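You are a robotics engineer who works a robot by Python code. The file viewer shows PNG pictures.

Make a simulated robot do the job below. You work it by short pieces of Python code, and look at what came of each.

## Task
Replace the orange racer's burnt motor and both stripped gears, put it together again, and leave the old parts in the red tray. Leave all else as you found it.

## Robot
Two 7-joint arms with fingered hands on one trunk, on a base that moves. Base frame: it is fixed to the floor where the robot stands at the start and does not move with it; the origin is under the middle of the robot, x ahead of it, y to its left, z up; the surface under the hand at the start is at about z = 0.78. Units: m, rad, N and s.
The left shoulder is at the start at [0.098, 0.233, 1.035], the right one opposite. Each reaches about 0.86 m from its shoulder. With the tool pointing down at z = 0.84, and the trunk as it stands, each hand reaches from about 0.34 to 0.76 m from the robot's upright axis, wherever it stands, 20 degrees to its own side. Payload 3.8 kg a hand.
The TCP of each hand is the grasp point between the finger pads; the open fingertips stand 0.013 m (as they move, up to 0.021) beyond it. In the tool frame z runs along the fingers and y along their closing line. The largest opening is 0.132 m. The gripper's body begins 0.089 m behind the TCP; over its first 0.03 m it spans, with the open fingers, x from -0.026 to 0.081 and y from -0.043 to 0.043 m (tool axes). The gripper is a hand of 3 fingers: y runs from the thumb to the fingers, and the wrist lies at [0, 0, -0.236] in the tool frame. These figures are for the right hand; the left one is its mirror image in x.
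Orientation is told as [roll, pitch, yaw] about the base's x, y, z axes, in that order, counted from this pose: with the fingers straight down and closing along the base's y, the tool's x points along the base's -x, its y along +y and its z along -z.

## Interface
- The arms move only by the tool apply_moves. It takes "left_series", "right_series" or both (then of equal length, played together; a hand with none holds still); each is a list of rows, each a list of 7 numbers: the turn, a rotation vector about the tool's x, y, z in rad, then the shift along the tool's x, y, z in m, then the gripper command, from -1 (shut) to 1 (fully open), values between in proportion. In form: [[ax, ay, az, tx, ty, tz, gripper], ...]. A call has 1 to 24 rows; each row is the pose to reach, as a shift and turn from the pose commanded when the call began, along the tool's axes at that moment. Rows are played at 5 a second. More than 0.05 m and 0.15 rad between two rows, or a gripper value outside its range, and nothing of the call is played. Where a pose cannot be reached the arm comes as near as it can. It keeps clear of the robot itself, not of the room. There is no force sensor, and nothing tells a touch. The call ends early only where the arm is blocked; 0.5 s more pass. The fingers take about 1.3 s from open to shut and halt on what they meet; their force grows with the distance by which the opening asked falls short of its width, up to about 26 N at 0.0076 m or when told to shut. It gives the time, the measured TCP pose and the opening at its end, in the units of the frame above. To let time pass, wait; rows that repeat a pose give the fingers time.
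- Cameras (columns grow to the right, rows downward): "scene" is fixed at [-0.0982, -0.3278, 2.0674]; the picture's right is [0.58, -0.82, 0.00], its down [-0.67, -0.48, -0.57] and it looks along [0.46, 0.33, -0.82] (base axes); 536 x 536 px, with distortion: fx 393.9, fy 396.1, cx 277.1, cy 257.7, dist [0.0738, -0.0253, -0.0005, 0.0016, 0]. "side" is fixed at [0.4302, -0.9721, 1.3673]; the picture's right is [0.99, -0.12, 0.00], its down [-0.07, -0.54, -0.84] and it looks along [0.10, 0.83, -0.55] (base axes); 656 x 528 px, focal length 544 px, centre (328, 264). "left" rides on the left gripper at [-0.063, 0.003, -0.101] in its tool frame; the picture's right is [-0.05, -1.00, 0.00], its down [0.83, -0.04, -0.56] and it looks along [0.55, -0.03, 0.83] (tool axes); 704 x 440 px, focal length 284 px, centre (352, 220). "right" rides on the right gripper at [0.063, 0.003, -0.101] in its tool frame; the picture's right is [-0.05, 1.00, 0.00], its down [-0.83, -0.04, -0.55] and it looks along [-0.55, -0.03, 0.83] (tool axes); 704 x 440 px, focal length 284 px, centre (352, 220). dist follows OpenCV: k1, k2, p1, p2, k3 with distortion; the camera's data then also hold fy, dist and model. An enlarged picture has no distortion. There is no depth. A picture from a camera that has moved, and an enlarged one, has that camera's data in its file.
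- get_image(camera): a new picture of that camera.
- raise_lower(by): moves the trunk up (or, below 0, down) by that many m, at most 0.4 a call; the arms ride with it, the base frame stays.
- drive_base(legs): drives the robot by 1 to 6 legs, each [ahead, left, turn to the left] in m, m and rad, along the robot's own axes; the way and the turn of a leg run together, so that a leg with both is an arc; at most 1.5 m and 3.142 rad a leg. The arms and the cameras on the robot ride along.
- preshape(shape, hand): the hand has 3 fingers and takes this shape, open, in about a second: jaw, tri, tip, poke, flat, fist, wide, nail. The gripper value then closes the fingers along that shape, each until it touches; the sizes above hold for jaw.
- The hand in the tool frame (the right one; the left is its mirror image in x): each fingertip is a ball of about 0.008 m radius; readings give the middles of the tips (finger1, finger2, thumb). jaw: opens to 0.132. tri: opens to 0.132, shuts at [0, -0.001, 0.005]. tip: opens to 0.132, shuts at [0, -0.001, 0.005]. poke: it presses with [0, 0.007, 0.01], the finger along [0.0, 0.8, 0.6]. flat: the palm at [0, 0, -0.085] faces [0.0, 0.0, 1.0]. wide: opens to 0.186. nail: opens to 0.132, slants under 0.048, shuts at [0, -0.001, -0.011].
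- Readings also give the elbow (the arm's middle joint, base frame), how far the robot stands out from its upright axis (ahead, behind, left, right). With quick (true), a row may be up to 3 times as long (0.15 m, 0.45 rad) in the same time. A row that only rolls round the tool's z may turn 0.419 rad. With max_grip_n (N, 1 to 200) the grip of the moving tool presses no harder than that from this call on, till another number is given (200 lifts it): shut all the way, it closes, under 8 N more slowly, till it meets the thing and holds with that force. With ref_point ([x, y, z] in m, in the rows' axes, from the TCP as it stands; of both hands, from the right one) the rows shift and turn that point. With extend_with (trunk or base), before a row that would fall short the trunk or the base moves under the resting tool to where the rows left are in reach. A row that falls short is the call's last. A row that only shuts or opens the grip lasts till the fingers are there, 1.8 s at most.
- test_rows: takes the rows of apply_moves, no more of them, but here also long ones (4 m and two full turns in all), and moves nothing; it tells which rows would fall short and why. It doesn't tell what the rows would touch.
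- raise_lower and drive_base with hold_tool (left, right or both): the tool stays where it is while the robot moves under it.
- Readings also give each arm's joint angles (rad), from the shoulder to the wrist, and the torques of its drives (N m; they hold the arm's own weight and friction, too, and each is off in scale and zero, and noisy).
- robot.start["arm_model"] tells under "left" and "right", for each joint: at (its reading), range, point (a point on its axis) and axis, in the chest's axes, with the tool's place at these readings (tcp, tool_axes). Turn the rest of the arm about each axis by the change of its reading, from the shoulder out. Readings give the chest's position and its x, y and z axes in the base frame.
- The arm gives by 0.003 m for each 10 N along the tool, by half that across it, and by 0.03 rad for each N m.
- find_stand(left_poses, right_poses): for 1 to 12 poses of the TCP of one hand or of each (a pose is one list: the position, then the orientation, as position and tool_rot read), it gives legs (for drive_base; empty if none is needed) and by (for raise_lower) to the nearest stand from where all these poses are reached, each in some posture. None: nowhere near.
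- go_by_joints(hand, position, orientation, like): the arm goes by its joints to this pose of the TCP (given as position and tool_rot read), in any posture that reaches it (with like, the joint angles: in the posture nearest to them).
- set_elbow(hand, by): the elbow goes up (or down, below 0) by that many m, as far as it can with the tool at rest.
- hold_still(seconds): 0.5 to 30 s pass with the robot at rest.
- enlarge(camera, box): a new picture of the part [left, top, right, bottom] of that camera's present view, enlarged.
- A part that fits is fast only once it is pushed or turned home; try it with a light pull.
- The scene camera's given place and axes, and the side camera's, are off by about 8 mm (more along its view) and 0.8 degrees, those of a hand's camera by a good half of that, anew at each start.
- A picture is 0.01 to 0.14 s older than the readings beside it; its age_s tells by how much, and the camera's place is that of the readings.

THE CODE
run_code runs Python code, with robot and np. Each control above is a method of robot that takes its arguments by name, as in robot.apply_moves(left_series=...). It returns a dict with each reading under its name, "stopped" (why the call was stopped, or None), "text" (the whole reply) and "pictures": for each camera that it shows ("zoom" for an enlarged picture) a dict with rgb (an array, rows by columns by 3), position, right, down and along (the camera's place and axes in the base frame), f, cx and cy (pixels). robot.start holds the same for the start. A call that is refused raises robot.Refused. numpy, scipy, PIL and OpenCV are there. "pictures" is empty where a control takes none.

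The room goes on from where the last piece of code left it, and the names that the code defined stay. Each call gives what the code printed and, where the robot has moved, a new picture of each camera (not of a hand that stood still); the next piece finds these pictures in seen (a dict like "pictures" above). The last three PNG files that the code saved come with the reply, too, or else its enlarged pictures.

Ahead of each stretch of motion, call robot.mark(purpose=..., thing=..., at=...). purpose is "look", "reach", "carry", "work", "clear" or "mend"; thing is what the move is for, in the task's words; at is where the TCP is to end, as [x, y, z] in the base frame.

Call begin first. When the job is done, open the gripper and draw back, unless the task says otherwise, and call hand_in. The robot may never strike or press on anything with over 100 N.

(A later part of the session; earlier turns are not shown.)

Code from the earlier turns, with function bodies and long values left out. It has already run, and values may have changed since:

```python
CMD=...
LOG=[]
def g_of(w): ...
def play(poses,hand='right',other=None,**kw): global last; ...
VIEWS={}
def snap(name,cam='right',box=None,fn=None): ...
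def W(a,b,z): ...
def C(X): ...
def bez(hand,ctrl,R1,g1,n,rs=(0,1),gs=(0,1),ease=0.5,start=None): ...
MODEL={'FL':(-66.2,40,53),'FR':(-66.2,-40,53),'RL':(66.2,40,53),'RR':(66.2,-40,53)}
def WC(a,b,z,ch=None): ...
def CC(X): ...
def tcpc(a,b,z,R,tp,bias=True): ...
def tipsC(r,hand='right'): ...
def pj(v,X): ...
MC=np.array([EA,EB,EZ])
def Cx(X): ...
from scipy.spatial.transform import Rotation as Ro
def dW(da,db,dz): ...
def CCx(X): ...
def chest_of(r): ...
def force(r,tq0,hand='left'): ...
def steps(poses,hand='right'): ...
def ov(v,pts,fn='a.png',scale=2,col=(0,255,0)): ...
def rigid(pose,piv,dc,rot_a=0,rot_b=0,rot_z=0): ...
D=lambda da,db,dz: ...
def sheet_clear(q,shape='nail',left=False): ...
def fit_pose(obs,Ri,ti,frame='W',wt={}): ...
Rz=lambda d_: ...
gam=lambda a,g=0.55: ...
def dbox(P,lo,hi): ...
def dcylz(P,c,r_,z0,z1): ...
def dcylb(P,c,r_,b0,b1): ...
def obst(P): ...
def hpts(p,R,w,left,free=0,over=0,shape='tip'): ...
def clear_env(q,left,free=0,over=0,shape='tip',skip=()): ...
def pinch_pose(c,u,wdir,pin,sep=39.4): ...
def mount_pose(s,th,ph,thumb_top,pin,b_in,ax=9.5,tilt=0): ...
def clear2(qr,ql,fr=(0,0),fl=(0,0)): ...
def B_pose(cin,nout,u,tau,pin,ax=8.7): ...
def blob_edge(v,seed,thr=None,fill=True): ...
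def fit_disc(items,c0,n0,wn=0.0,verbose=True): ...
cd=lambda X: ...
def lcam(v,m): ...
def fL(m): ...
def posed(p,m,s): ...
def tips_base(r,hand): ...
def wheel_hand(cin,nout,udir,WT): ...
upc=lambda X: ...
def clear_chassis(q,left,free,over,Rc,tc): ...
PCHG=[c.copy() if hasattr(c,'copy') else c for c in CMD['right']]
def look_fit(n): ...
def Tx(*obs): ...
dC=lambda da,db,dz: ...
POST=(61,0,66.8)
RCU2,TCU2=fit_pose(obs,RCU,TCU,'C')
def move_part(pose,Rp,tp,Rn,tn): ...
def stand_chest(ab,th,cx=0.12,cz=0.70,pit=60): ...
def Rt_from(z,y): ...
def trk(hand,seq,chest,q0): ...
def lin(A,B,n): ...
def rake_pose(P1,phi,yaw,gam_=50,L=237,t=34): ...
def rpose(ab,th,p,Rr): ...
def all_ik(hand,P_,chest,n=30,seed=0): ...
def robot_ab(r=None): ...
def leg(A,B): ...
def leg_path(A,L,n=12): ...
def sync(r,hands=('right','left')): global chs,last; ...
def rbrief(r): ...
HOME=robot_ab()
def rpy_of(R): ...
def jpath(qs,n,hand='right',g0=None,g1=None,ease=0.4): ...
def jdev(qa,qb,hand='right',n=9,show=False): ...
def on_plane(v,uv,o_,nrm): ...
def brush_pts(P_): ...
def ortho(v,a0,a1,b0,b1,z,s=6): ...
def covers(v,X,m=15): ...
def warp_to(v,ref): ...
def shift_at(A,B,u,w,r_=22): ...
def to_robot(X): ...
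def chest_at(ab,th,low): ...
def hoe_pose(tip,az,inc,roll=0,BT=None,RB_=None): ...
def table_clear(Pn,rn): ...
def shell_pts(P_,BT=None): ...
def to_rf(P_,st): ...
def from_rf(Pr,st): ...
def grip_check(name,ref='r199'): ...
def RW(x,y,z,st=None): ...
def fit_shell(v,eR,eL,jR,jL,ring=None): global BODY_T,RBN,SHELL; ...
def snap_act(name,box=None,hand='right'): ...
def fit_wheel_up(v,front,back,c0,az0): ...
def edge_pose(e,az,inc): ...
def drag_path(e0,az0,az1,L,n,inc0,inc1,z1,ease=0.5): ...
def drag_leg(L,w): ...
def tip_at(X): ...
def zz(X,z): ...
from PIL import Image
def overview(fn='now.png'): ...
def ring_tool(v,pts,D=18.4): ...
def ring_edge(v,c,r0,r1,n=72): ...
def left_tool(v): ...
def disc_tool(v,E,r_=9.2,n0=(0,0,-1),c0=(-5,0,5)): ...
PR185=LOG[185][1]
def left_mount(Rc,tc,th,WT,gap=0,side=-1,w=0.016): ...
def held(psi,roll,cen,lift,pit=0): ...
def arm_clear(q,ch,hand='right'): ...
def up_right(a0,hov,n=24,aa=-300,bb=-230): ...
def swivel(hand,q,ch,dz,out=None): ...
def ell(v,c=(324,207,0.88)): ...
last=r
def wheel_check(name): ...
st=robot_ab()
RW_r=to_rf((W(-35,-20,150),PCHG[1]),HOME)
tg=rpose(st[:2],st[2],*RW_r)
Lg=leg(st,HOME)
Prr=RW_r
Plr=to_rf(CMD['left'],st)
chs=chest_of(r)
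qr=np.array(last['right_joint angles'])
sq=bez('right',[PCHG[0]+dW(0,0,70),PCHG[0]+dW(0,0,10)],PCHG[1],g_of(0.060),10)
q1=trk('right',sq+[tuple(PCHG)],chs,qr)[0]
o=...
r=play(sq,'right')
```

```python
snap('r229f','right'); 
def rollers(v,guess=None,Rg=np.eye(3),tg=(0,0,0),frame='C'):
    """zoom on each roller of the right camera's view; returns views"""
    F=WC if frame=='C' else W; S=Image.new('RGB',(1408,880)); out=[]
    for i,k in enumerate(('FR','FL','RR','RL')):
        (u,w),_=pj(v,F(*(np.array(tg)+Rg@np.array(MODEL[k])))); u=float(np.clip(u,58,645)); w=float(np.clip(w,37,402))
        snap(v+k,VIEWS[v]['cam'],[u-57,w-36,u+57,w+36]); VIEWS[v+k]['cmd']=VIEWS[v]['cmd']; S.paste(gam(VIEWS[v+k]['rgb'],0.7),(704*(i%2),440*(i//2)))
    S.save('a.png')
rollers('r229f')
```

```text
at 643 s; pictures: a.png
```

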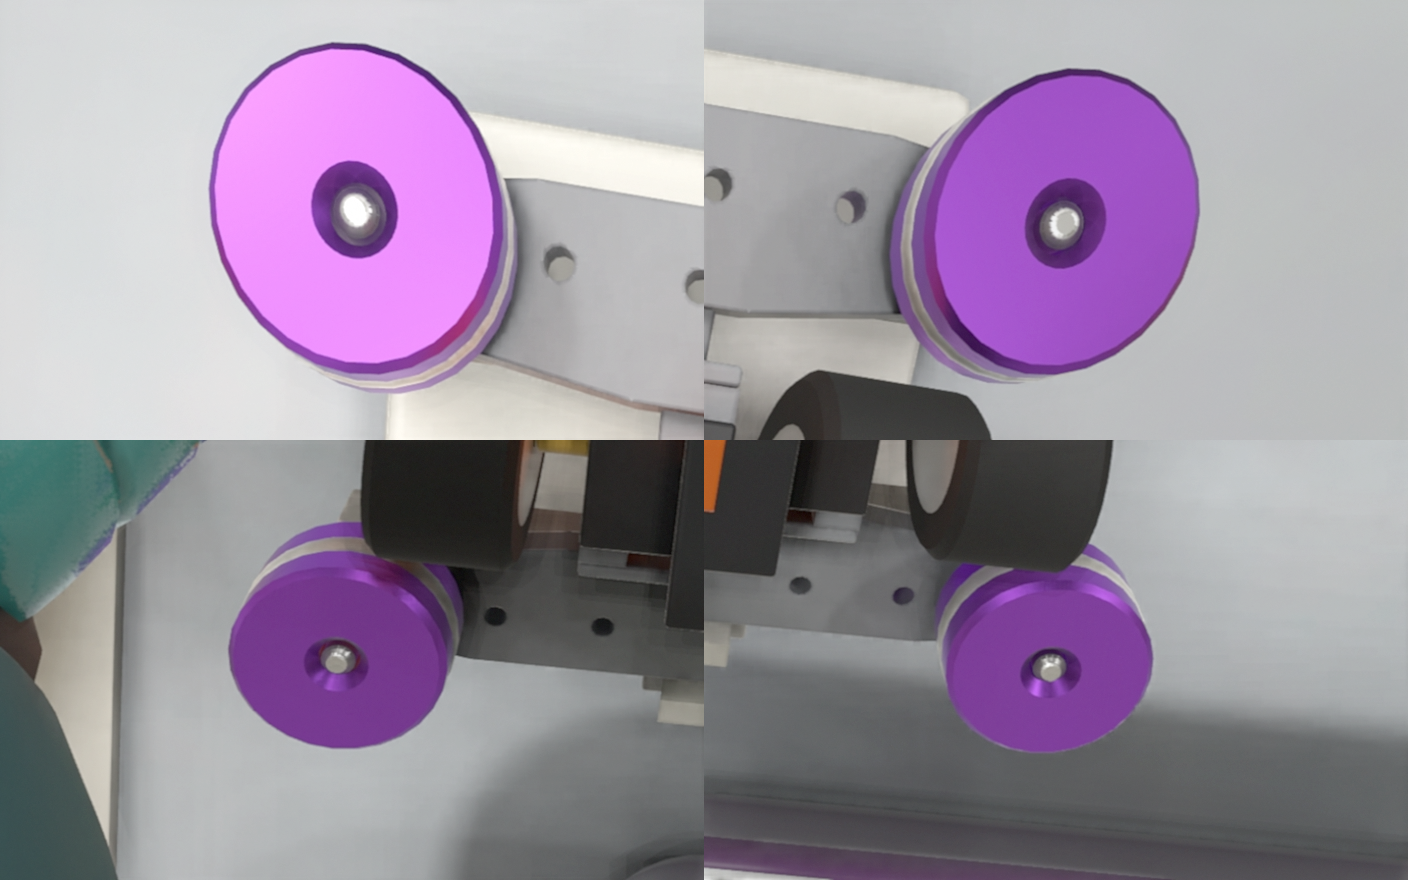

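```python
def fit_rollers(v,px,Ri=np.eye(3),ti=(0,0,0),frame='C',extra=[]):
    obs=[(v+k,MODEL[k],u-704*(i%2),w-440*(i//2)) for i,(k,p_) in enumerate(zip(('FR','FL','RR','RL'),px)) if p_ is not None for u,w in [p_]]
    return fit_pose(obs+extra,Ri,np.array(ti,float),frame)
RS0,TS0=fit_rollers('r229f',[(355,209),(1065.5,223),(336,664),(1050.5,672)])
print(tcpc() if 'tcpc' in globals() else '', CC(CMD['right'][0]))
```

```text
t [ 0.11 -0.21  1.11] zyx [-0.5 -0.3  0.1] res [ 0. -0. -0. -0.  1.  0. -1.  0.]
Traceback (most recent call last):
  File "code519", line 5, in <module>
    print(tcpc() if 'tcpc' in globals() else '', CC(CMD['right'][0]))
          ~~~~^^
TypeError: tcpc() missing 5 required positional arguments: 'a', 'b', 'z', 'R', and 'tp'
at 643 s; pictures: none, as the robot has not moved
```

```python
for t_ in LOG[185][2]['right_fingertips']: print(np.round(RCU2.T@(Cx(PR185[0]+PR185[1]@np.array(t_))-TCU2),1))
print(C(LOG[181][2]['right_position']),C(LOG[181][1][0]),LOG[181][2]['right_fingertips'])
pg=(PCHG[0]+D(0,0,1.0),PCHG[1],PCHG[2])
for t_ in LOG[185][2]['right_fingertips']: print(np.round(RS0.T@(CCx(pg[0]+pg[1]@np.array(t_))-TS0),1))
```

```text
[-17.   26.6  58.3]
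[ 4.  33.  49.3]
[  2.9 -33.9  47.9]
[-0.9 -0.7 54.5] [-1.1 -0.  54.3] [[0.0121, 0.0378, 0.005], [-0.0123, 0.0376, 0.0053], [-0.0002, -0.0387, 0.0042]]
[-19.2  27.2  53.6]
[ 2.6 34.1 47.3]
[  3.6 -32.9  47.9]
at 643 s; pictures: none, as the robot has not moved
```

```python
pg=rigid((PCHG[0]+D(-0.5,-0.4,1.4),PCHG[1],g_of(0.060)),(2.6,0,49),(0,0,0),rot_b=5,rot_z=-0.4)
for t_ in LOG[185][2]['right_fingertips']: print(np.round(RS0.T@(CCx(pg[0]+pg[1]@np.array(t_))-TS0),1))
tq=np.array(last['right_joint torques'])
r=play(lin(CMD['right'],pg,3)+[(pg[0],pg[1],g_of(0.043))],'right',max_grip_n=15); print(r['right_fingertips'],tipsC(r),force(r,tq,'right'))
PCHG2=list(CMD['right']); snap('r230','right'); rollers('r230')
```

```text
[-18.9  27.   55.9]
[ 2.3 33.7 47.7]
[  2.9 -33.3  48.3]
t 645.1 right pos [ 0.53  -0.15   0.834] err mm [ 0.1 -0.2 -1.3] rot err mrad [ 1. -5.  7.] w 0.0486 stopped None
[[0.0119, 0.0314, 0.0036], [-0.0127, 0.0316, 0.0042], [-0.0001, -0.0332, 0.0041]] [array([-18.7,  28. ,  56.8]), array([ 3.7, 32.7, 47.7]), array([  3.2, -33.3,  47.8])] [ 0.5 -0.1 -0.3]
at 645 s; pictures: scene, right, side, a.png
```

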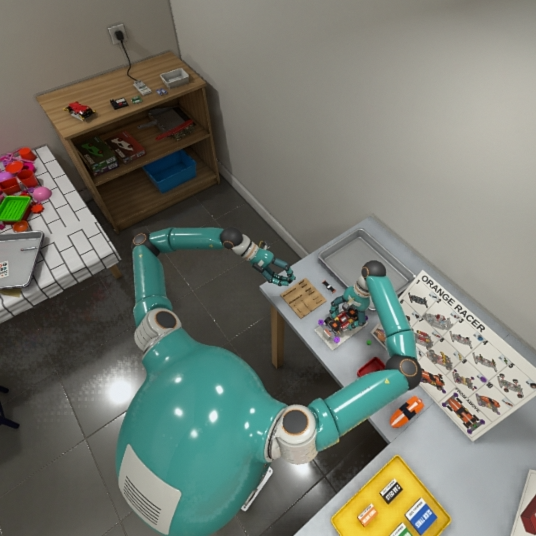

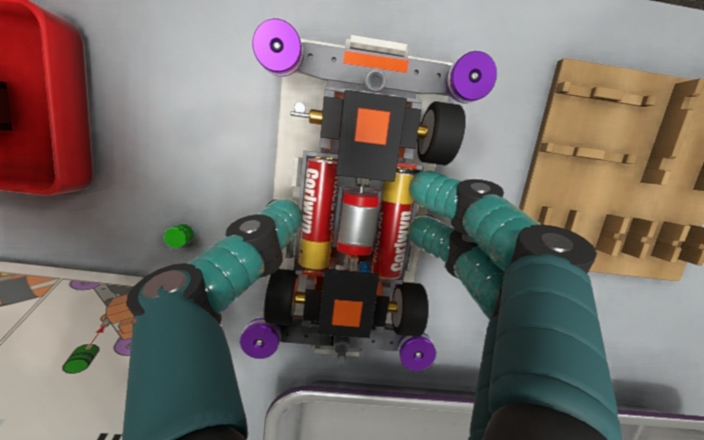

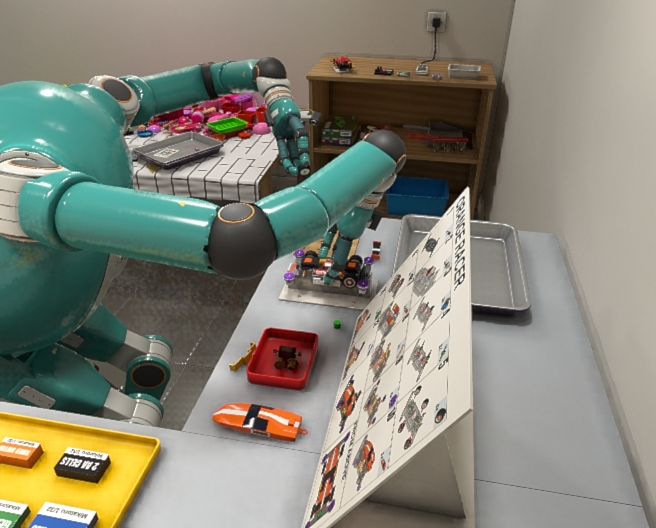

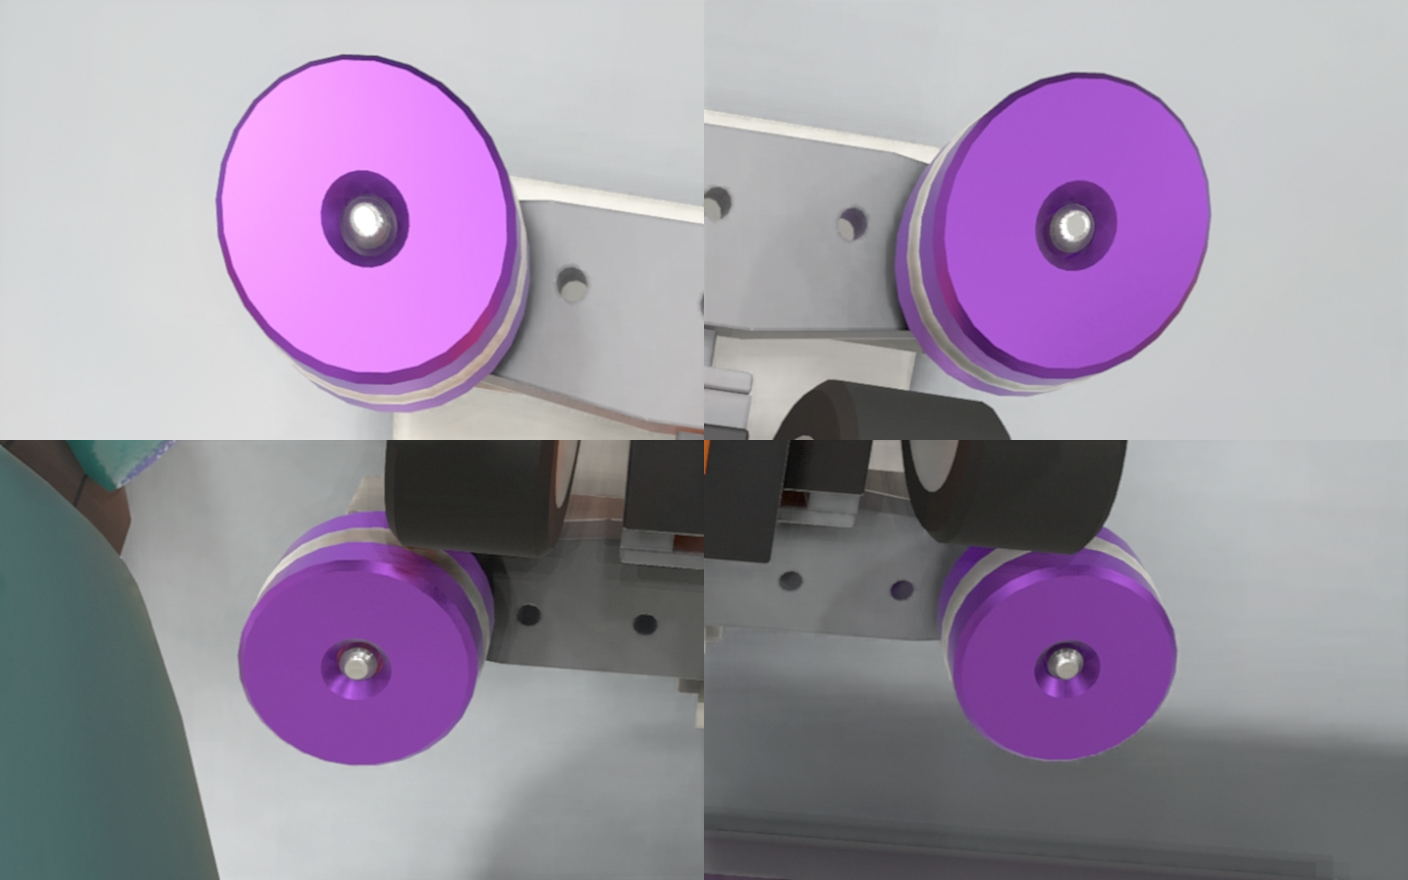

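```python
RS1,TS1=fit_rollers('r230',[(365,218),(1076.5,225),(356,670),(1067,670)])
p0_,R0_,g_=CMD['right']
r=play([(p0_+D(0,0,z),R0_,g_) for z in (2,5,9,14,20,26,30)],'right'); print(r['right_fingertips'])
snap('r231','right'); rollers('r231',tg=(0,0,31))
```

```text
t [0.2  0.67 0.92] zyx [-0.2  0.  -0.2] res [ 0. -0. -0. -1.  1.  0. -1.  0.]
t 647.0 right pos [ 0.529 -0.15   0.865] err mm [-0.6 -0.3 -0.2] rot err mrad [ 1. -2.  8.] w 0.046 stopped None
[[0.0122, 0.028, 0.0059], [-0.0122, 0.0328, 0.0058], [0.0004, -0.0307, 0.0044]]
at 647 s; pictures: scene, right, side, a.png
```

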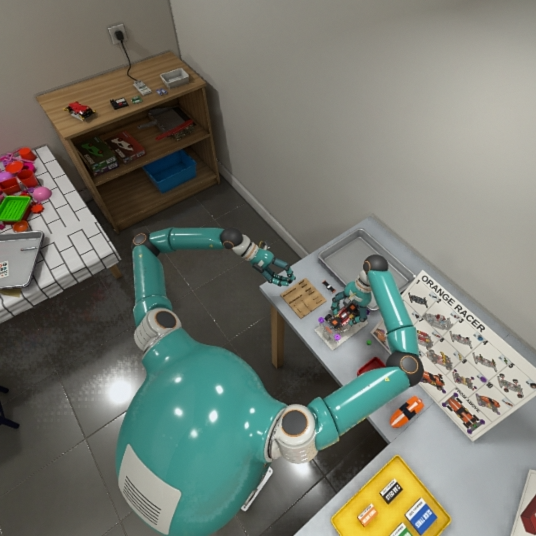

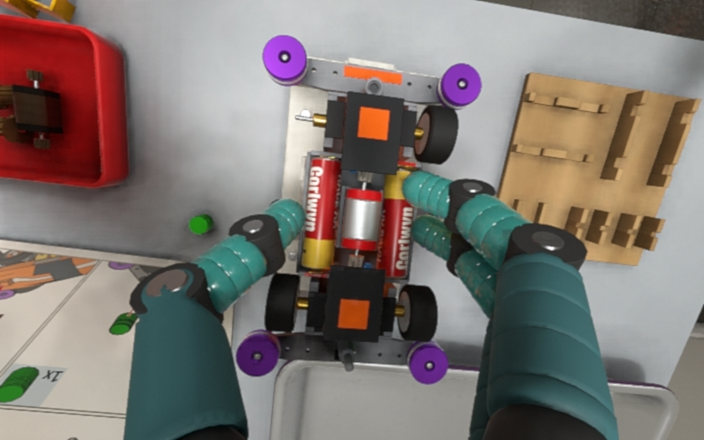

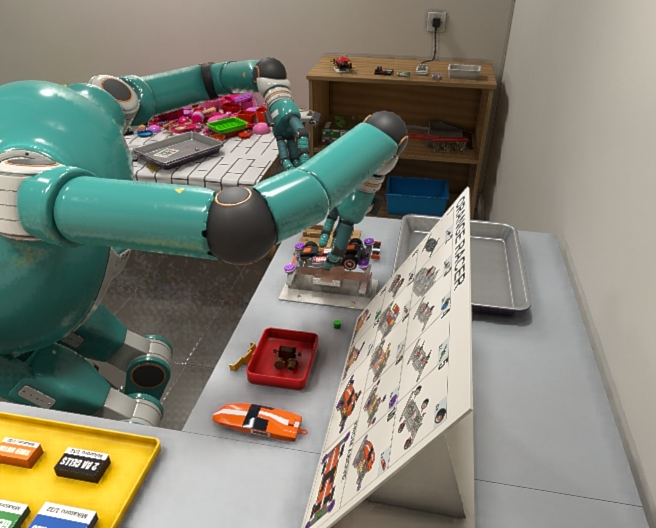

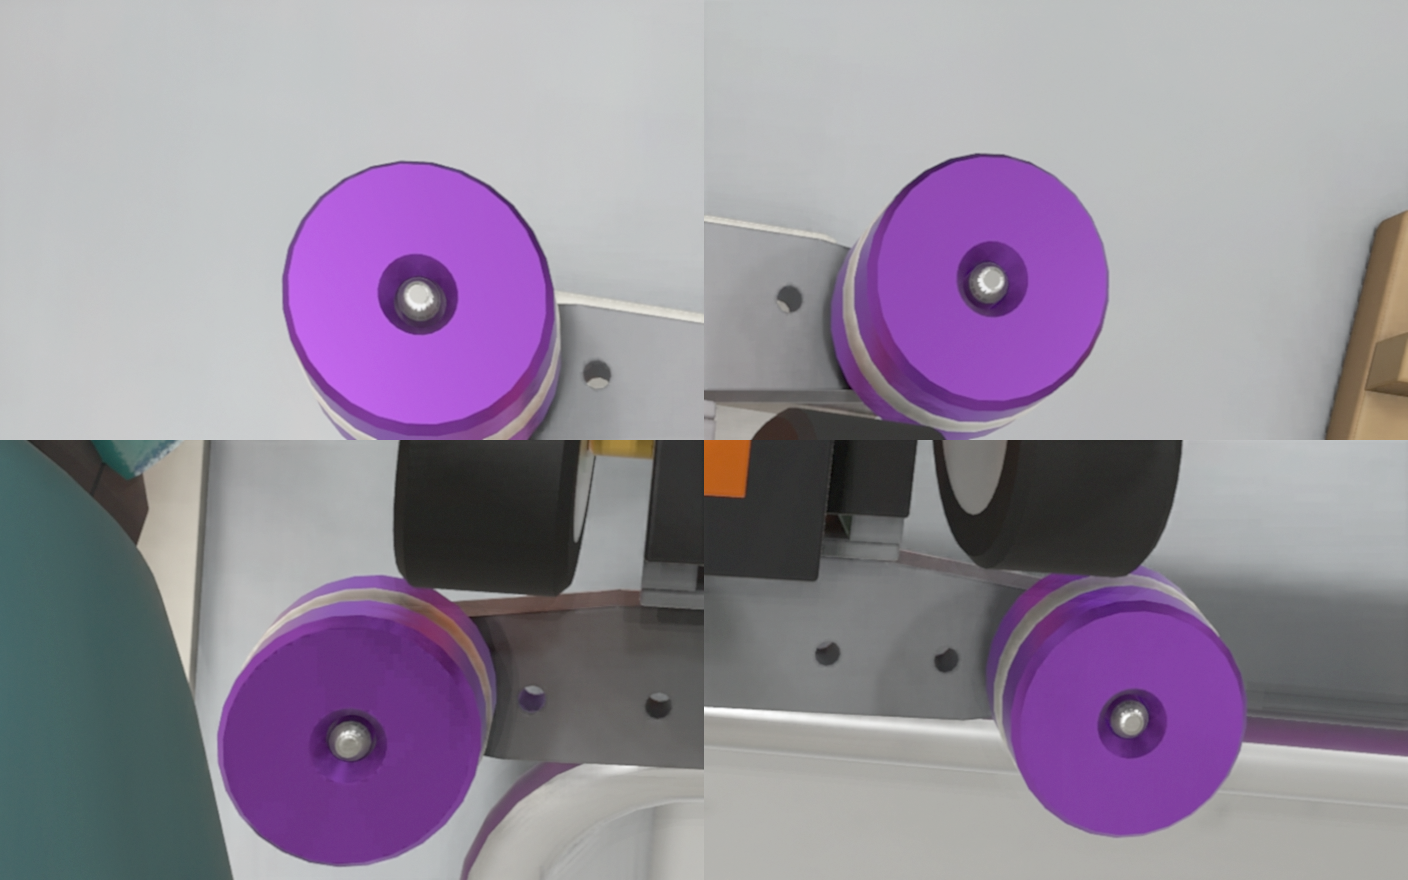

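```python
RH1,TH1=fit_rollers('r231',[(418,294),(992,279),(348,746),(1132,722)],ti=(0,0,30))
print('front bumper underside',np.round(TH1+RH1@[-70,0,40],1),'rear',np.round(TH1+RH1@[70,0,40],1))
for t_ in last['right_fingertips']: print(np.round(RH1.T@(CCx(CMD['right'][0]+CMD['right'][1]@np.array(t_))-TH1),1))
snap('s231','side',[265,215,405,320],'a.png')
```

```text
t [ 8.74  0.88 30.57] zyx [  0.5 -10.5  -1.8] res [ 1. -1. -1. -1.  1.  0. -1.  1.]
front bumper underside [-67.4   1.5  57.1] rear [70.2  2.7 82.7]
[-17.2  22.4  60.1]
[ 2.7 31.6 48.4]
[  1.8 -33.1  48.1]
at 647 s; pictures: a.png
```

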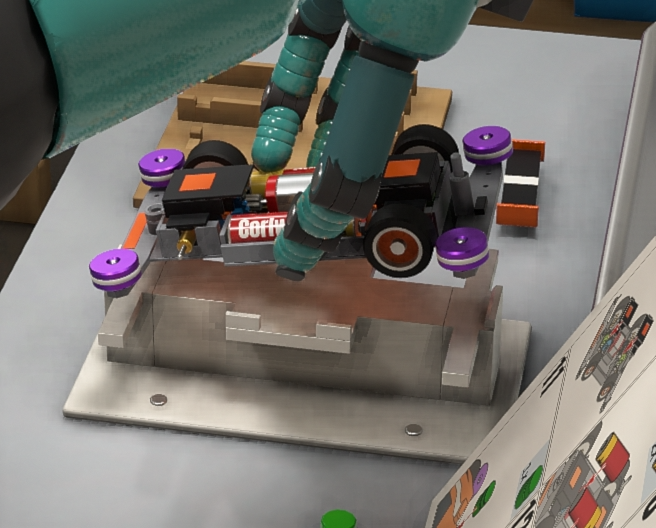

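```python
snap('l231f','left'); uv,_=pj('l231f',WC(0,30,80)); print(uv)
snap('l231','left',[uv[0]-80,uv[1]-50,uv[0]+80,uv[1]+50]); gam(VIEWS['l231']['rgb'],0.7).resize((1408,880),Image.LANCZOS).save('a.png')
snap('r231z','right',[270,140,462,260]); gam(VIEWS['r231z']['rgb'],0.7).resize((1408,880),Image.LANCZOS).save('b.png')
```

```text
[381.381 125.793]
at 647 s; pictures: a.png, b.png
```

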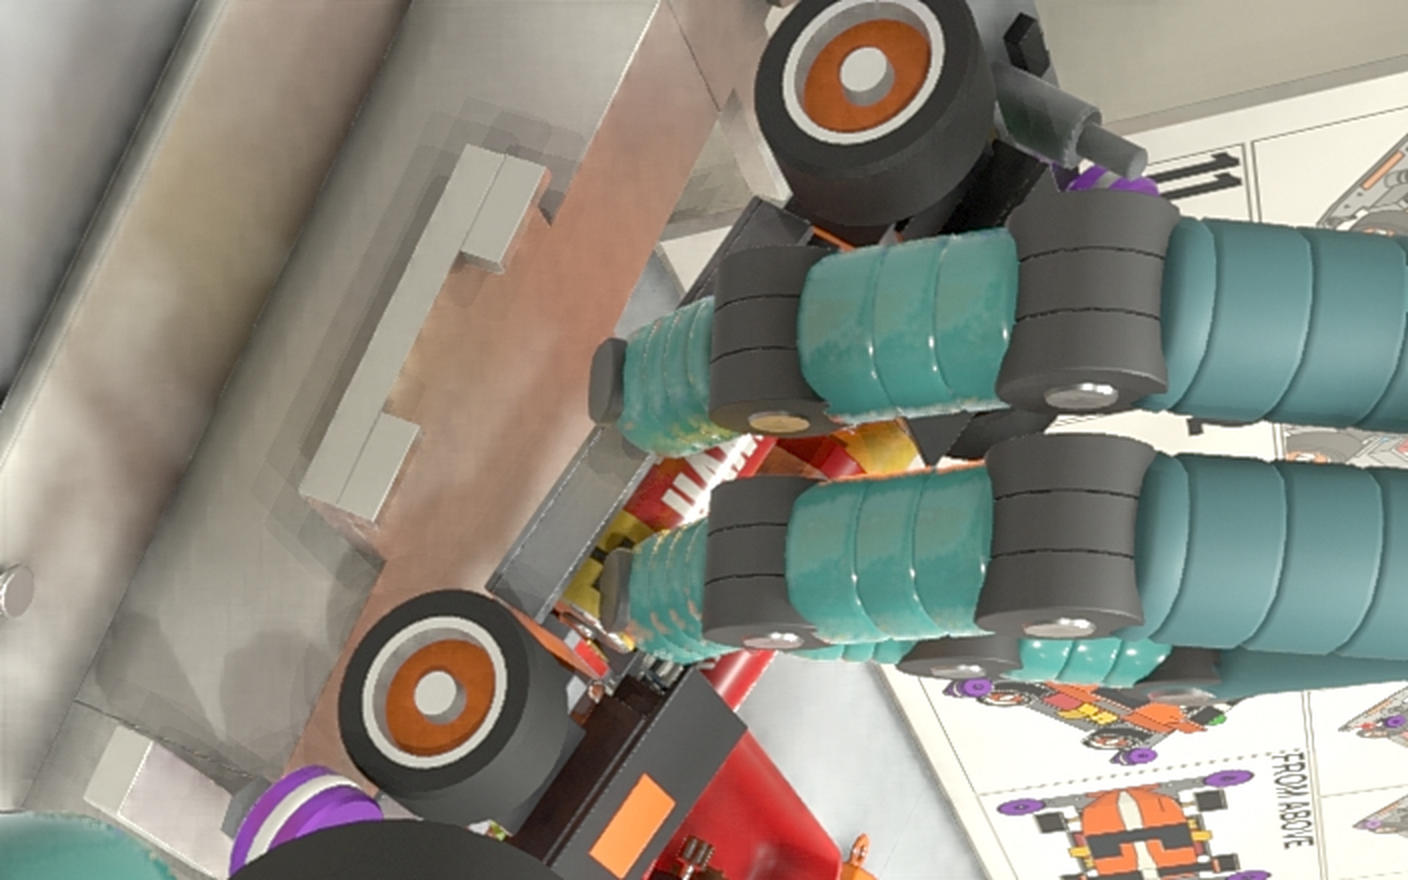

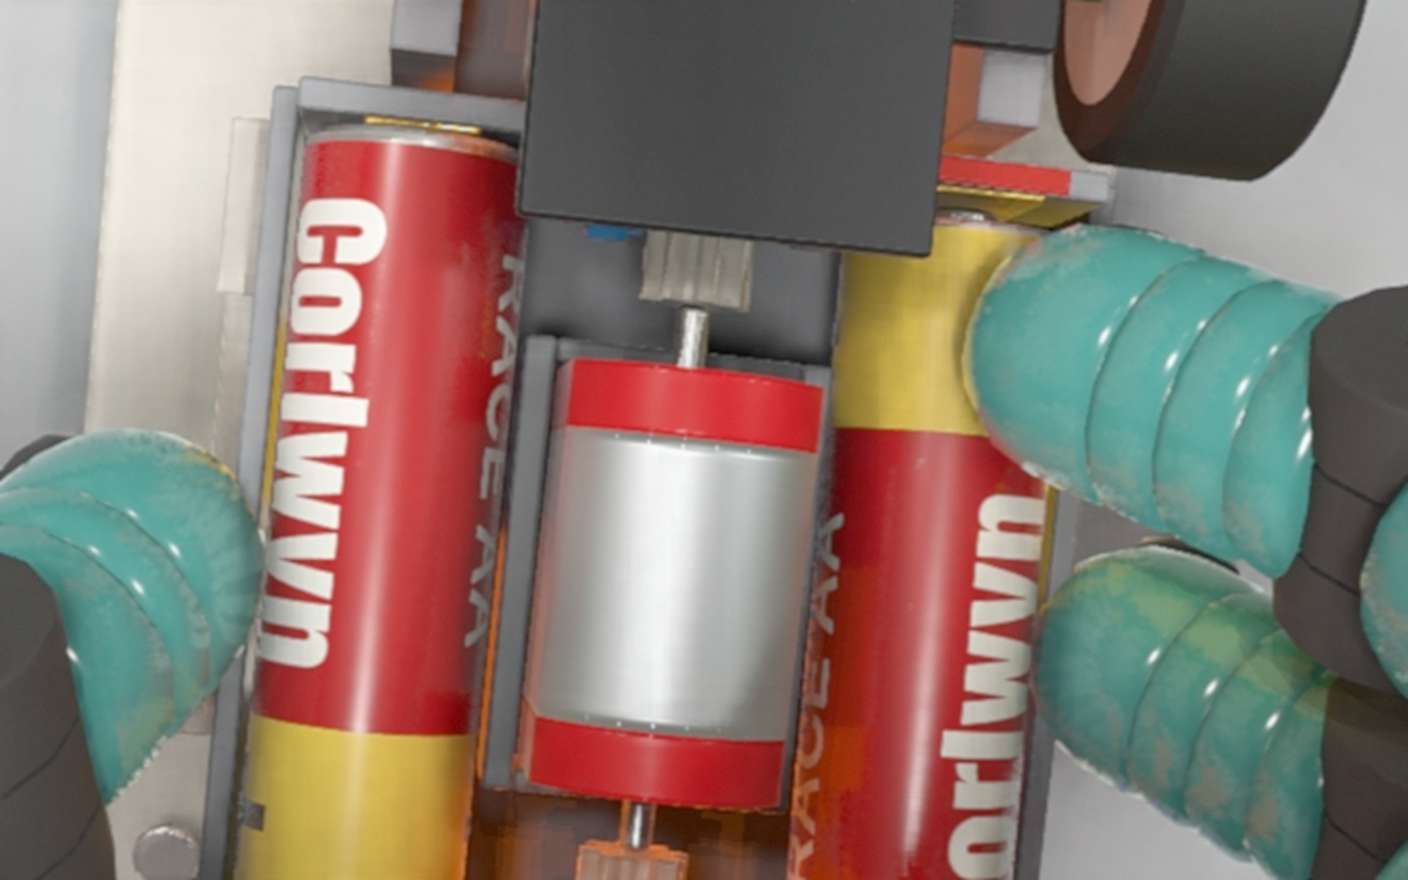

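```python
RHw,THw=fit_rollers('r231',[(418,294),(992,279),(348,746),(1132,722)],ti=(0,0,30),frame='W')
PH1=tuple(CMD['right'])
def held2(psi,roll,cen,z,pit,ref=None):
    P0,Rr,Tr=ref or (PH1,RHw,THw)
    Rc=Rz(psi)@Ro.from_euler('XY',[roll,pit],degrees=True).as_matrix(); tc=np.array([cen[0],cen[1],z])-Rc@[0,0,50.]
    Q=MC.T@Rc@Rr.T@MC
    return Rc,tc,(W(*tc)+Q@(P0[0]-W(*Tr)),Q@P0[1],P0[2])
c0=THw+RHw@[0,0,50.]; print(c0)
def turn_seq(psi,roll,cen,z,pit,n=22):
    out=[]
    for s in np.arange(1,n+1)/n:
        e=0.6*s+0.4*(3*s*s-2*s**3); u=np.clip((e-0.06)/0.94,0,1); zz=c0[2]+(z-c0[2])*np.sin(min(1,s*3)*np.pi/2)
        out.append(held2(0.6+(psi-0.6)*u,-1.8+(roll+1.8)*e,c0[:2]+(np.array(cen)-c0[:2])*e,zz,-10.5+(pit+10.5)*e))
    return out
WL2=(np.array([-4.08,1.77,3.71])+12.2*np.array([0.058,-0.049,0.997])+[-1.0,-0.2,0.3],np.array([-0.058,0.049,-0.997])/np.linalg.norm([-0.058,0.049,-0.997]))
qr=np.array(last['right_joint angles']); ql=np.array(last['left_joint angles'])
ts=turn_seq(-135,-9,(-10,0),112,-10.5); sr=[t[2] for t in ts]; print(steps(sr),trk('right',sr,chs,qr))
Rc_,tc_,_=ts[-1]
pl=left_mount(Rc_,tc_,95,WL2,85); sl=bez('left',[pl[0]],pl[1],None,22,rs=(0,0.9)); o=trk('left',sl,chs,ql); print(C(pl[0]),o); print(trk('left',lin(pl,left_mount(Rc_,tc_,95,WL2,0),5),chs,o[0]))
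corn=np.array([[sa*76,sb*50,z] for sa in(1,-1) for sb in(1,-1) for z in (37,53)])
print('lowest',[int((t[1]+corn@t[0].T)[:,2].min()) for t in ts])
print('L-chassis',[clear_chassis(l,True,1,7,t[0],t[1])[0][1] for l,t in zip(sl,ts)][::3],'L-R',[clear2(t[2],l,(1,7),(1,7))[0] for l,t in zip(sl,ts)][::3],'sheet',min(sheet_clear(s,'tip') for s in sr))
for th in (80,95,105):
    q=left_mount(Rc_,tc_,th,WL2,0); qo=(q[0],q[1],g_of(0.028)); print(th,clear_chassis(q,True,1,7,Rc_,tc_),clear_chassis(qo,True,0,0,Rc_,tc_),clear2(sr[-1],q,(1,7),(1,7)),clear2(sr[-1],qo,(1,7),(0,0)),clear_env(q,True,1,7,skip=('roller','bumper','bay','cover','batt','rwheel','post')))
```

```text
t [ 8.65  1.49 30.57] zyx [  0.6 -10.5  -1.8] res [ 1. -1. -1. -1.  1.  0. -1.  1.]
[-0.505  2.979 79.7  ]
(np.float64(0.006883419147953858), np.float64(0.13731202884655927)) (array([ 2.272,  1.413, -1.517,  2.075,  1.719, -1.127,  2.111]), 0.23, 0.0, array([-385., -209.,  258.]), array([-119., -368.,  353.]), array([-52., -77., 337.]))
[-72.7 115.3 127.5] (array([ 1.052,  0.896, -0.49 ,  2.321, -2.305,  0.716,  0.707]), 0.19, 0.0, array([-536.,  239.,  238.]), array([-417.,  481.,   59.]), array([-241.,  272.,  180.]))
(array([ 1.197,  0.659, -0.616,  2.101, -2.432,  0.75 ,  0.688]), 0.23, 0.0, array([-534.,  239.,  239.]), array([-355.,  420.,   39.]), array([-182.,  213.,  167.]))
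lowest [58, 64, 70, 75, 78, 81, 81, 81, 81, 81, 80, 80, 80, 79, 79, 79, 78, 78, 78, 78, 78, 77]
L-chassis [148.5, 122.1, 101.7, 98.5, 69.4, 54.8, 58.6, 67.4] L-R [138.2, 133.0, 134.8, 134.4, 130.6, 108.2, 85.4, 70.5] sheet 91.4
80 [('batt', 2.2), ('roller', 9.1)] [('batt', 2.8), ('bay', 12.2)] (8.5, 30, 1) (5.2, 30, 0) [('xbar', 43.8), ('deck', 45.3), ('wall', 58.8)]
95 [('batt', 2.2), ('roller', 6.6)] [('batt', 4.6), ('nut', 11.5)] (9.7, 30, 0) (10.9, 30, 0) [('xbar', 45.0), ('deck', 46.6), ('rack', 52.6)]
105 [('batt', 2.2), ('roller', 4.2)] [('batt', 6.7), ('nut', 8.0)] (10.9, 30, 0) (15.3, 30, 0) [('xbar', 42.7), ('deck', 48.3), ('rack', 49.6)]
at 647 s; pictures: none, as the robot has not moved
```

```python
robot.mark(purpose='mend',thing='chassis turned to take the fallen front wheel',at=[float(x) for x in sr[-1][0]])
r=play(sr,'right',other=sl); chs=chest_of(r); rbrief(r); print(r['right_fingertips'])
wheel_check('l232')
snap('r232','right'); rollers('r232',Rg=Rc_,tg=tc_,frame='W')
```

```text
t 651.9 right pos [ 0.521 -0.146  0.897] err mm [ 0.1 -0.4 -0.6] rot err mrad [ 4. -0. -1.] w 0.046 stopped None
t 651.9 stopped None robot [-551.7  -14.8   17.5] out [0.562, 0.282, 0.526, 0.536] trunk [-0.329, 0.152] chest [0.0543, -0.002, 1.0283] [ 0.86   0.001 -0.509]
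  right [-10.7   1.8 117.2] elbow [-114.6 -368.1  326.5] q [2.087, 1.4, -1.29, 2.075, 1.672, -1.218, 2.126] w 0.046
  left [-73.1 113.9 127.7] elbow [-412.9  498.2   91.5] q [1.122, 0.993, -0.602, 2.323, -2.381, 0.623, 0.85] w 0.0171
[[0.0122, 0.028, 0.0059], [-0.0126, 0.0332, 0.0045], [0.0002, -0.0332, 0.0034]]
[327.39 201.72 141.17 158.19  96.73]
l232 tool [-4.08  1.73  3.92] [-0.065  0.051 -0.997] table [-68.1 114.5 121.6]
at 652 s; pictures: scene, right, left, side, b.png, a.png
```

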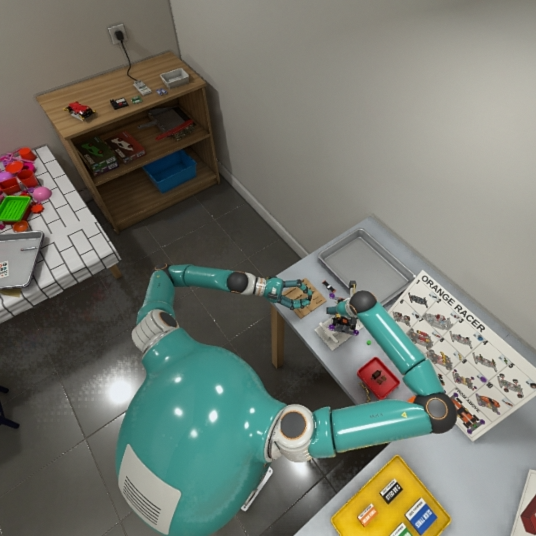

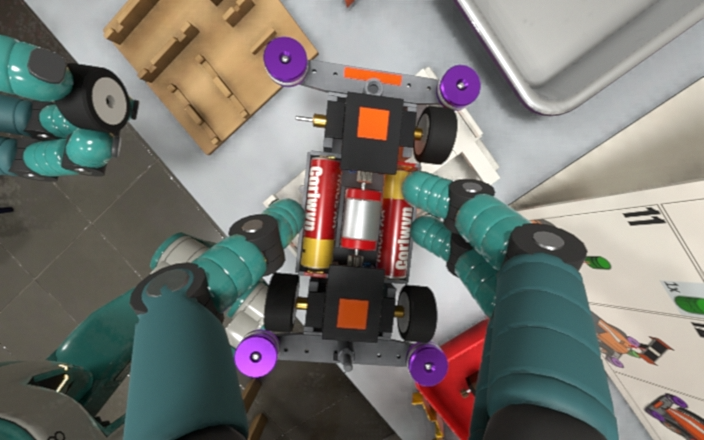

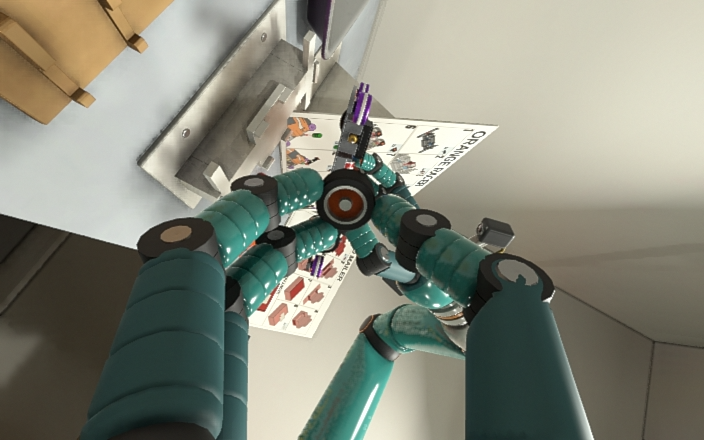

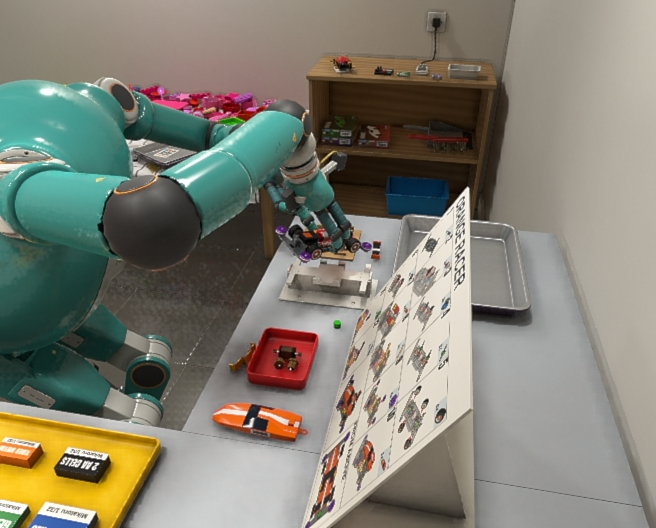

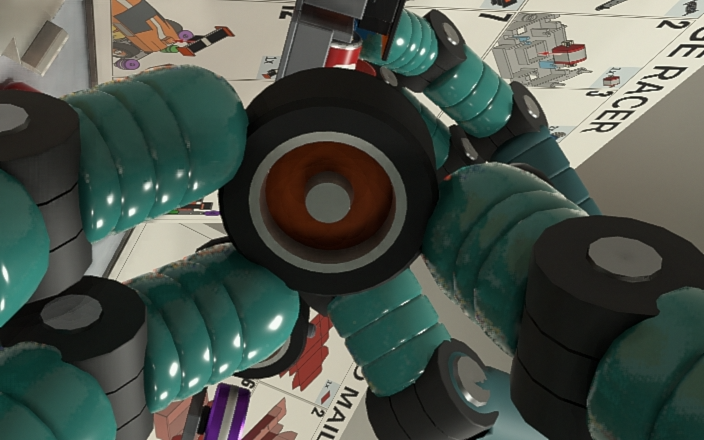

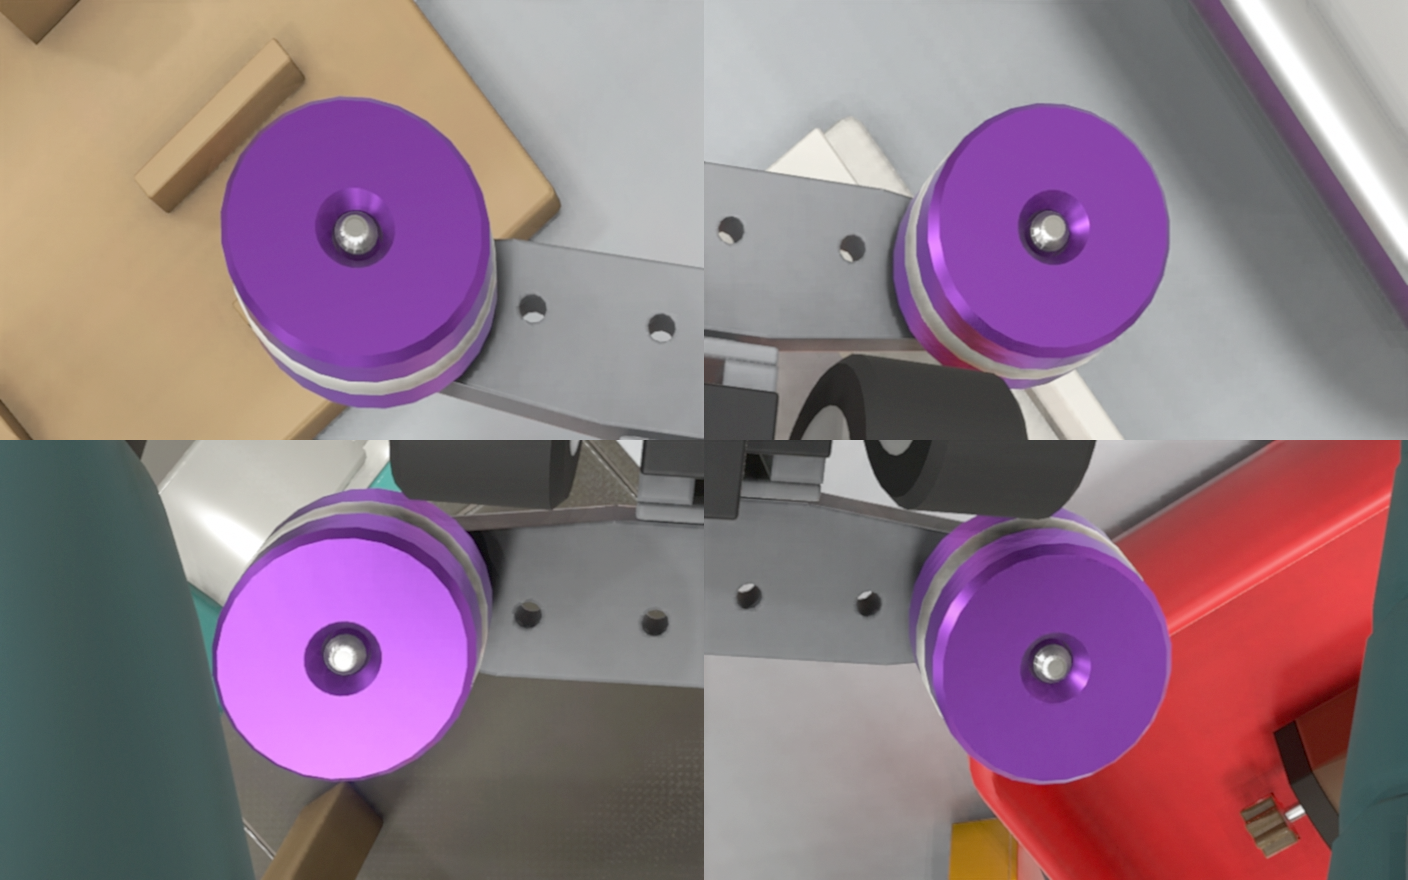

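```python
RM,TM=fit_rollers('r232',[(355,227),(1054,227),(343,658),(1056,668)],Ri=Rc_,ti=tc_,frame='W')
snap('r232w','right',[55,62,169,134]); snap('r232a','right',[255,85,369,157]); snap('l232a','left',[298,90,412,162])
S=Image.new('RGB',(1408,880))
for i,k in enumerate(['r232w','r232a','l232a']): S.paste(gam(VIEWS[k]['rgb'],0.6),(704*(i%2),440*(i//2)))
S.save('a.png')
for v in ('r232a','l232a'): print(v,[np.round(pj(v,W(*(TM+RM@[-42.1,b_,49.5])))[0],1) for b_ in (-33,-25.7)])
```

```text
t [-22.15  -1.61  63.36] zyx [-133.5  -11.1   -8.6] res [ 1. -0. -1. -1.  1.  1. -2.  1.]
r232a [array([260.5, 202.9]), array([359.7, 216.2])]
l232a [array([339.6, 341.4]), array([341.6, 324.6])]
at 652 s; pictures: a.png
```

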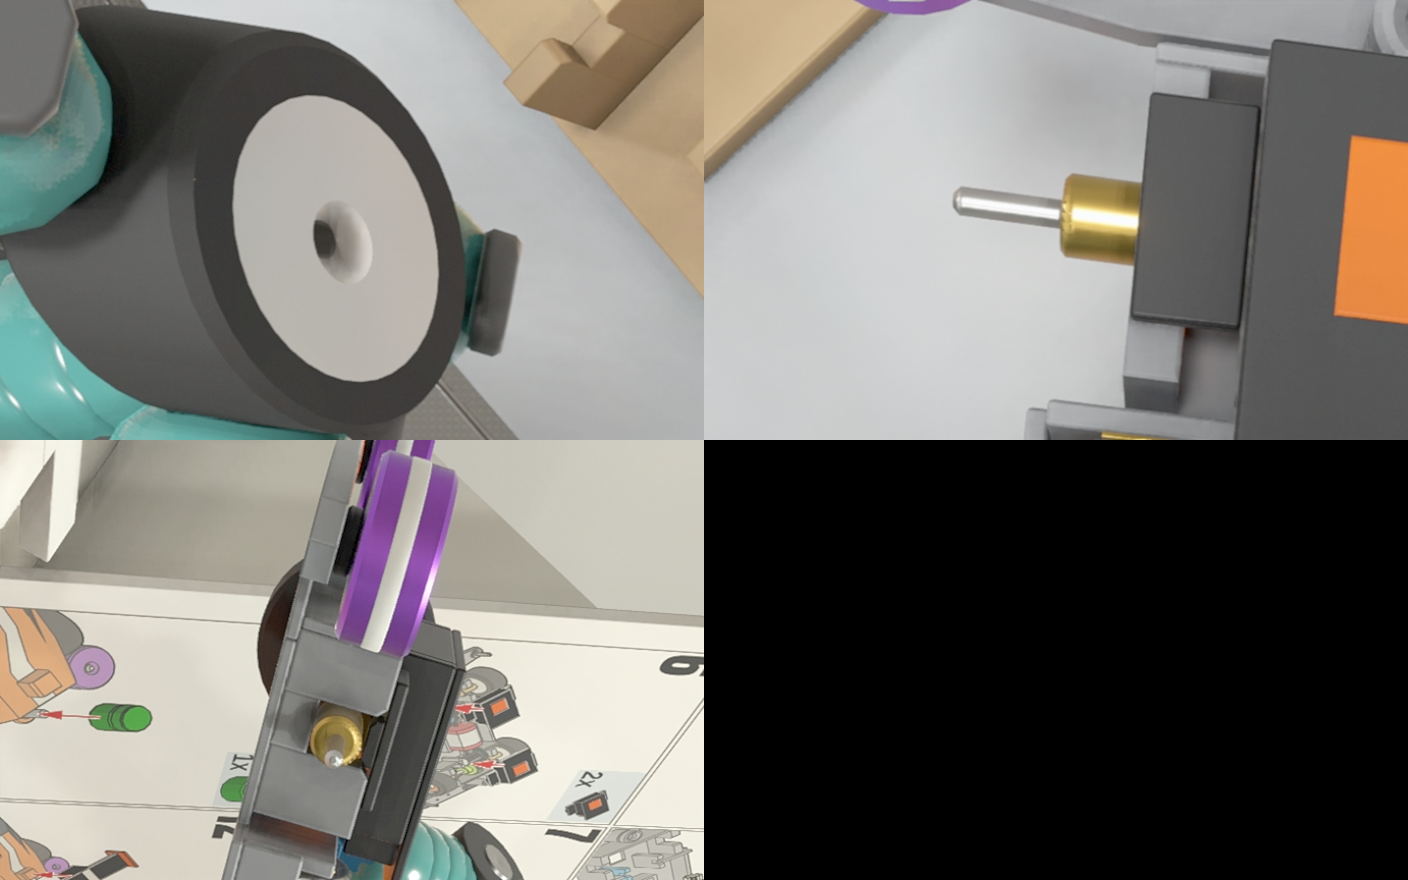

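```python
def in_ch(c,n): return np.round(RM.T@(c-TM)-[-42.1,0,49.5],2),np.round(RM.T@n,3)
nM=RM@[0,-1,0]
E=blob_edge('r232w',(280,170)); cw,nw=fit_disc([('r232w',E,9.2,0)],TM+RM@[-42.1,-110,49.5],nM); print('right cam: wheel in chassis',in_ch(cw,nw))
pl_=CMD['left']; c2=Cx(pl_[0]+pl_[1]@WL2[0]/1000); n2=MC@pl_[1]@WL2[1]; print('expected',in_ch(c2,n2))
def on_ch(v,uv,axis,val): return np.round(RM.T@(on_plane(v,uv,TM+RM[:,axis]*val,RM[:,axis])-TM),2)
print('tip r',on_ch('r232a',(249,199.5),2,49.5),'bush',on_ch('r232a',(360,214.5),2,49.5),'tip l',on_ch('l232a',(334,321),1,-33.7),'bush l',on_ch('l232a',(337,302),1,-25.7))
cl_,nl_=fit_disc([('l232',ring_edge('l232',(330,205,0.88),66,96),9.2,12.2)],c2,n2); print('left cam: wheel in chassis',in_ch(cl_,nl_))
```

```text
centre [-61.57 105.26 121.19] axis [-0.689  0.71   0.146] rms 0.07
right cam: wheel in chassis (array([   3.76, -110.95,    0.89]), array([-0.013, -1.   ,  0.002]))
expected (array([   0.5 , -110.89,    1.64]), array([ 0.004, -1.   ,  0.009]))
tip r [-42.2  -33.84  49.46] bush [-42.22 -25.69  49.46] tip l [-44.32 -33.75  48.24] bush l [-44.48 -25.74  48.25]
centre [-59.62 105.92 119.76] axis [-0.693  0.705  0.151] rms 0.05
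left cam: wheel in chassis (array([   1.69, -109.84,   -0.01]), array([-0.004, -1.   ,  0.005]))
at 652 s; pictures: none, as the robot has not moved
```

```python
def wheel_to(pose,c,n,cn,nn):
    """move the left hand so that the wheel (centre c, axis n; chassis frame, about the axle) goes to cn, nn"""
    c=TM+RM@(np.array(c,float)+[-42.1,0,49.5]); cn=TM+RM@(np.array(cn,float)+[-42.1,0,49.5]); n=RM@np.array(n,float); nn=RM@np.array(nn,float)
    ax=np.cross(n/np.linalg.norm(n),nn/np.linalg.norm(nn)); Q=MC.T@Ro.from_rotvec(ax).as_matrix()@MC
    return (W(*cn)+Q@(pose[0]-W(*c)),Q@pose[1],pose[2])
tg=wheel_to(CMD['left'],(3.9,-110.9,1.1),(-0.009,-1,0.003),(0,-39,0),(0,-1,0))
mid=wheel_to(CMD['left'],(3.9,-110.9,1.1),(-0.009,-1,0.003),(0,-65,0),(0,-1,0))
robot.mark(purpose='mend',thing='fallen front wheel onto its axle',at=[float(x) for x in wheel_to(tg,(0,-39,0),(0,-1,0),(0,-25.7,0),(0,-1,0))[0]])
r=play(bez('left',[mid[0],tg[0]],tg[1],None,8,rs=(0,0.6)),'left'); tqL=np.array(r['left_joint torques']); tqR=np.array(r['right_joint torques'])
snap('r233a','right',[235,80,349,152]); gam(VIEWS['r233a']['rgb'],0.6).resize((1408,880),Image.LANCZOS).save('a.png'); wheel_check('l233')
```

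```text
t 654.0 left pos [ 0.532 -0.082  0.895] err mm [ 0.7 -1.9 -0.1] rot err mrad [-1.  1. -1.] w 0.0174 stopped None
[328.55 203.42 141.1  158.55  96.85]
l233 tool [-4.11  1.58  3.53] [-0.058  0.053 -0.997] table [-15.3  67.1 110.1]
at 654 s; pictures: scene, left, side, a.png, b.png
```

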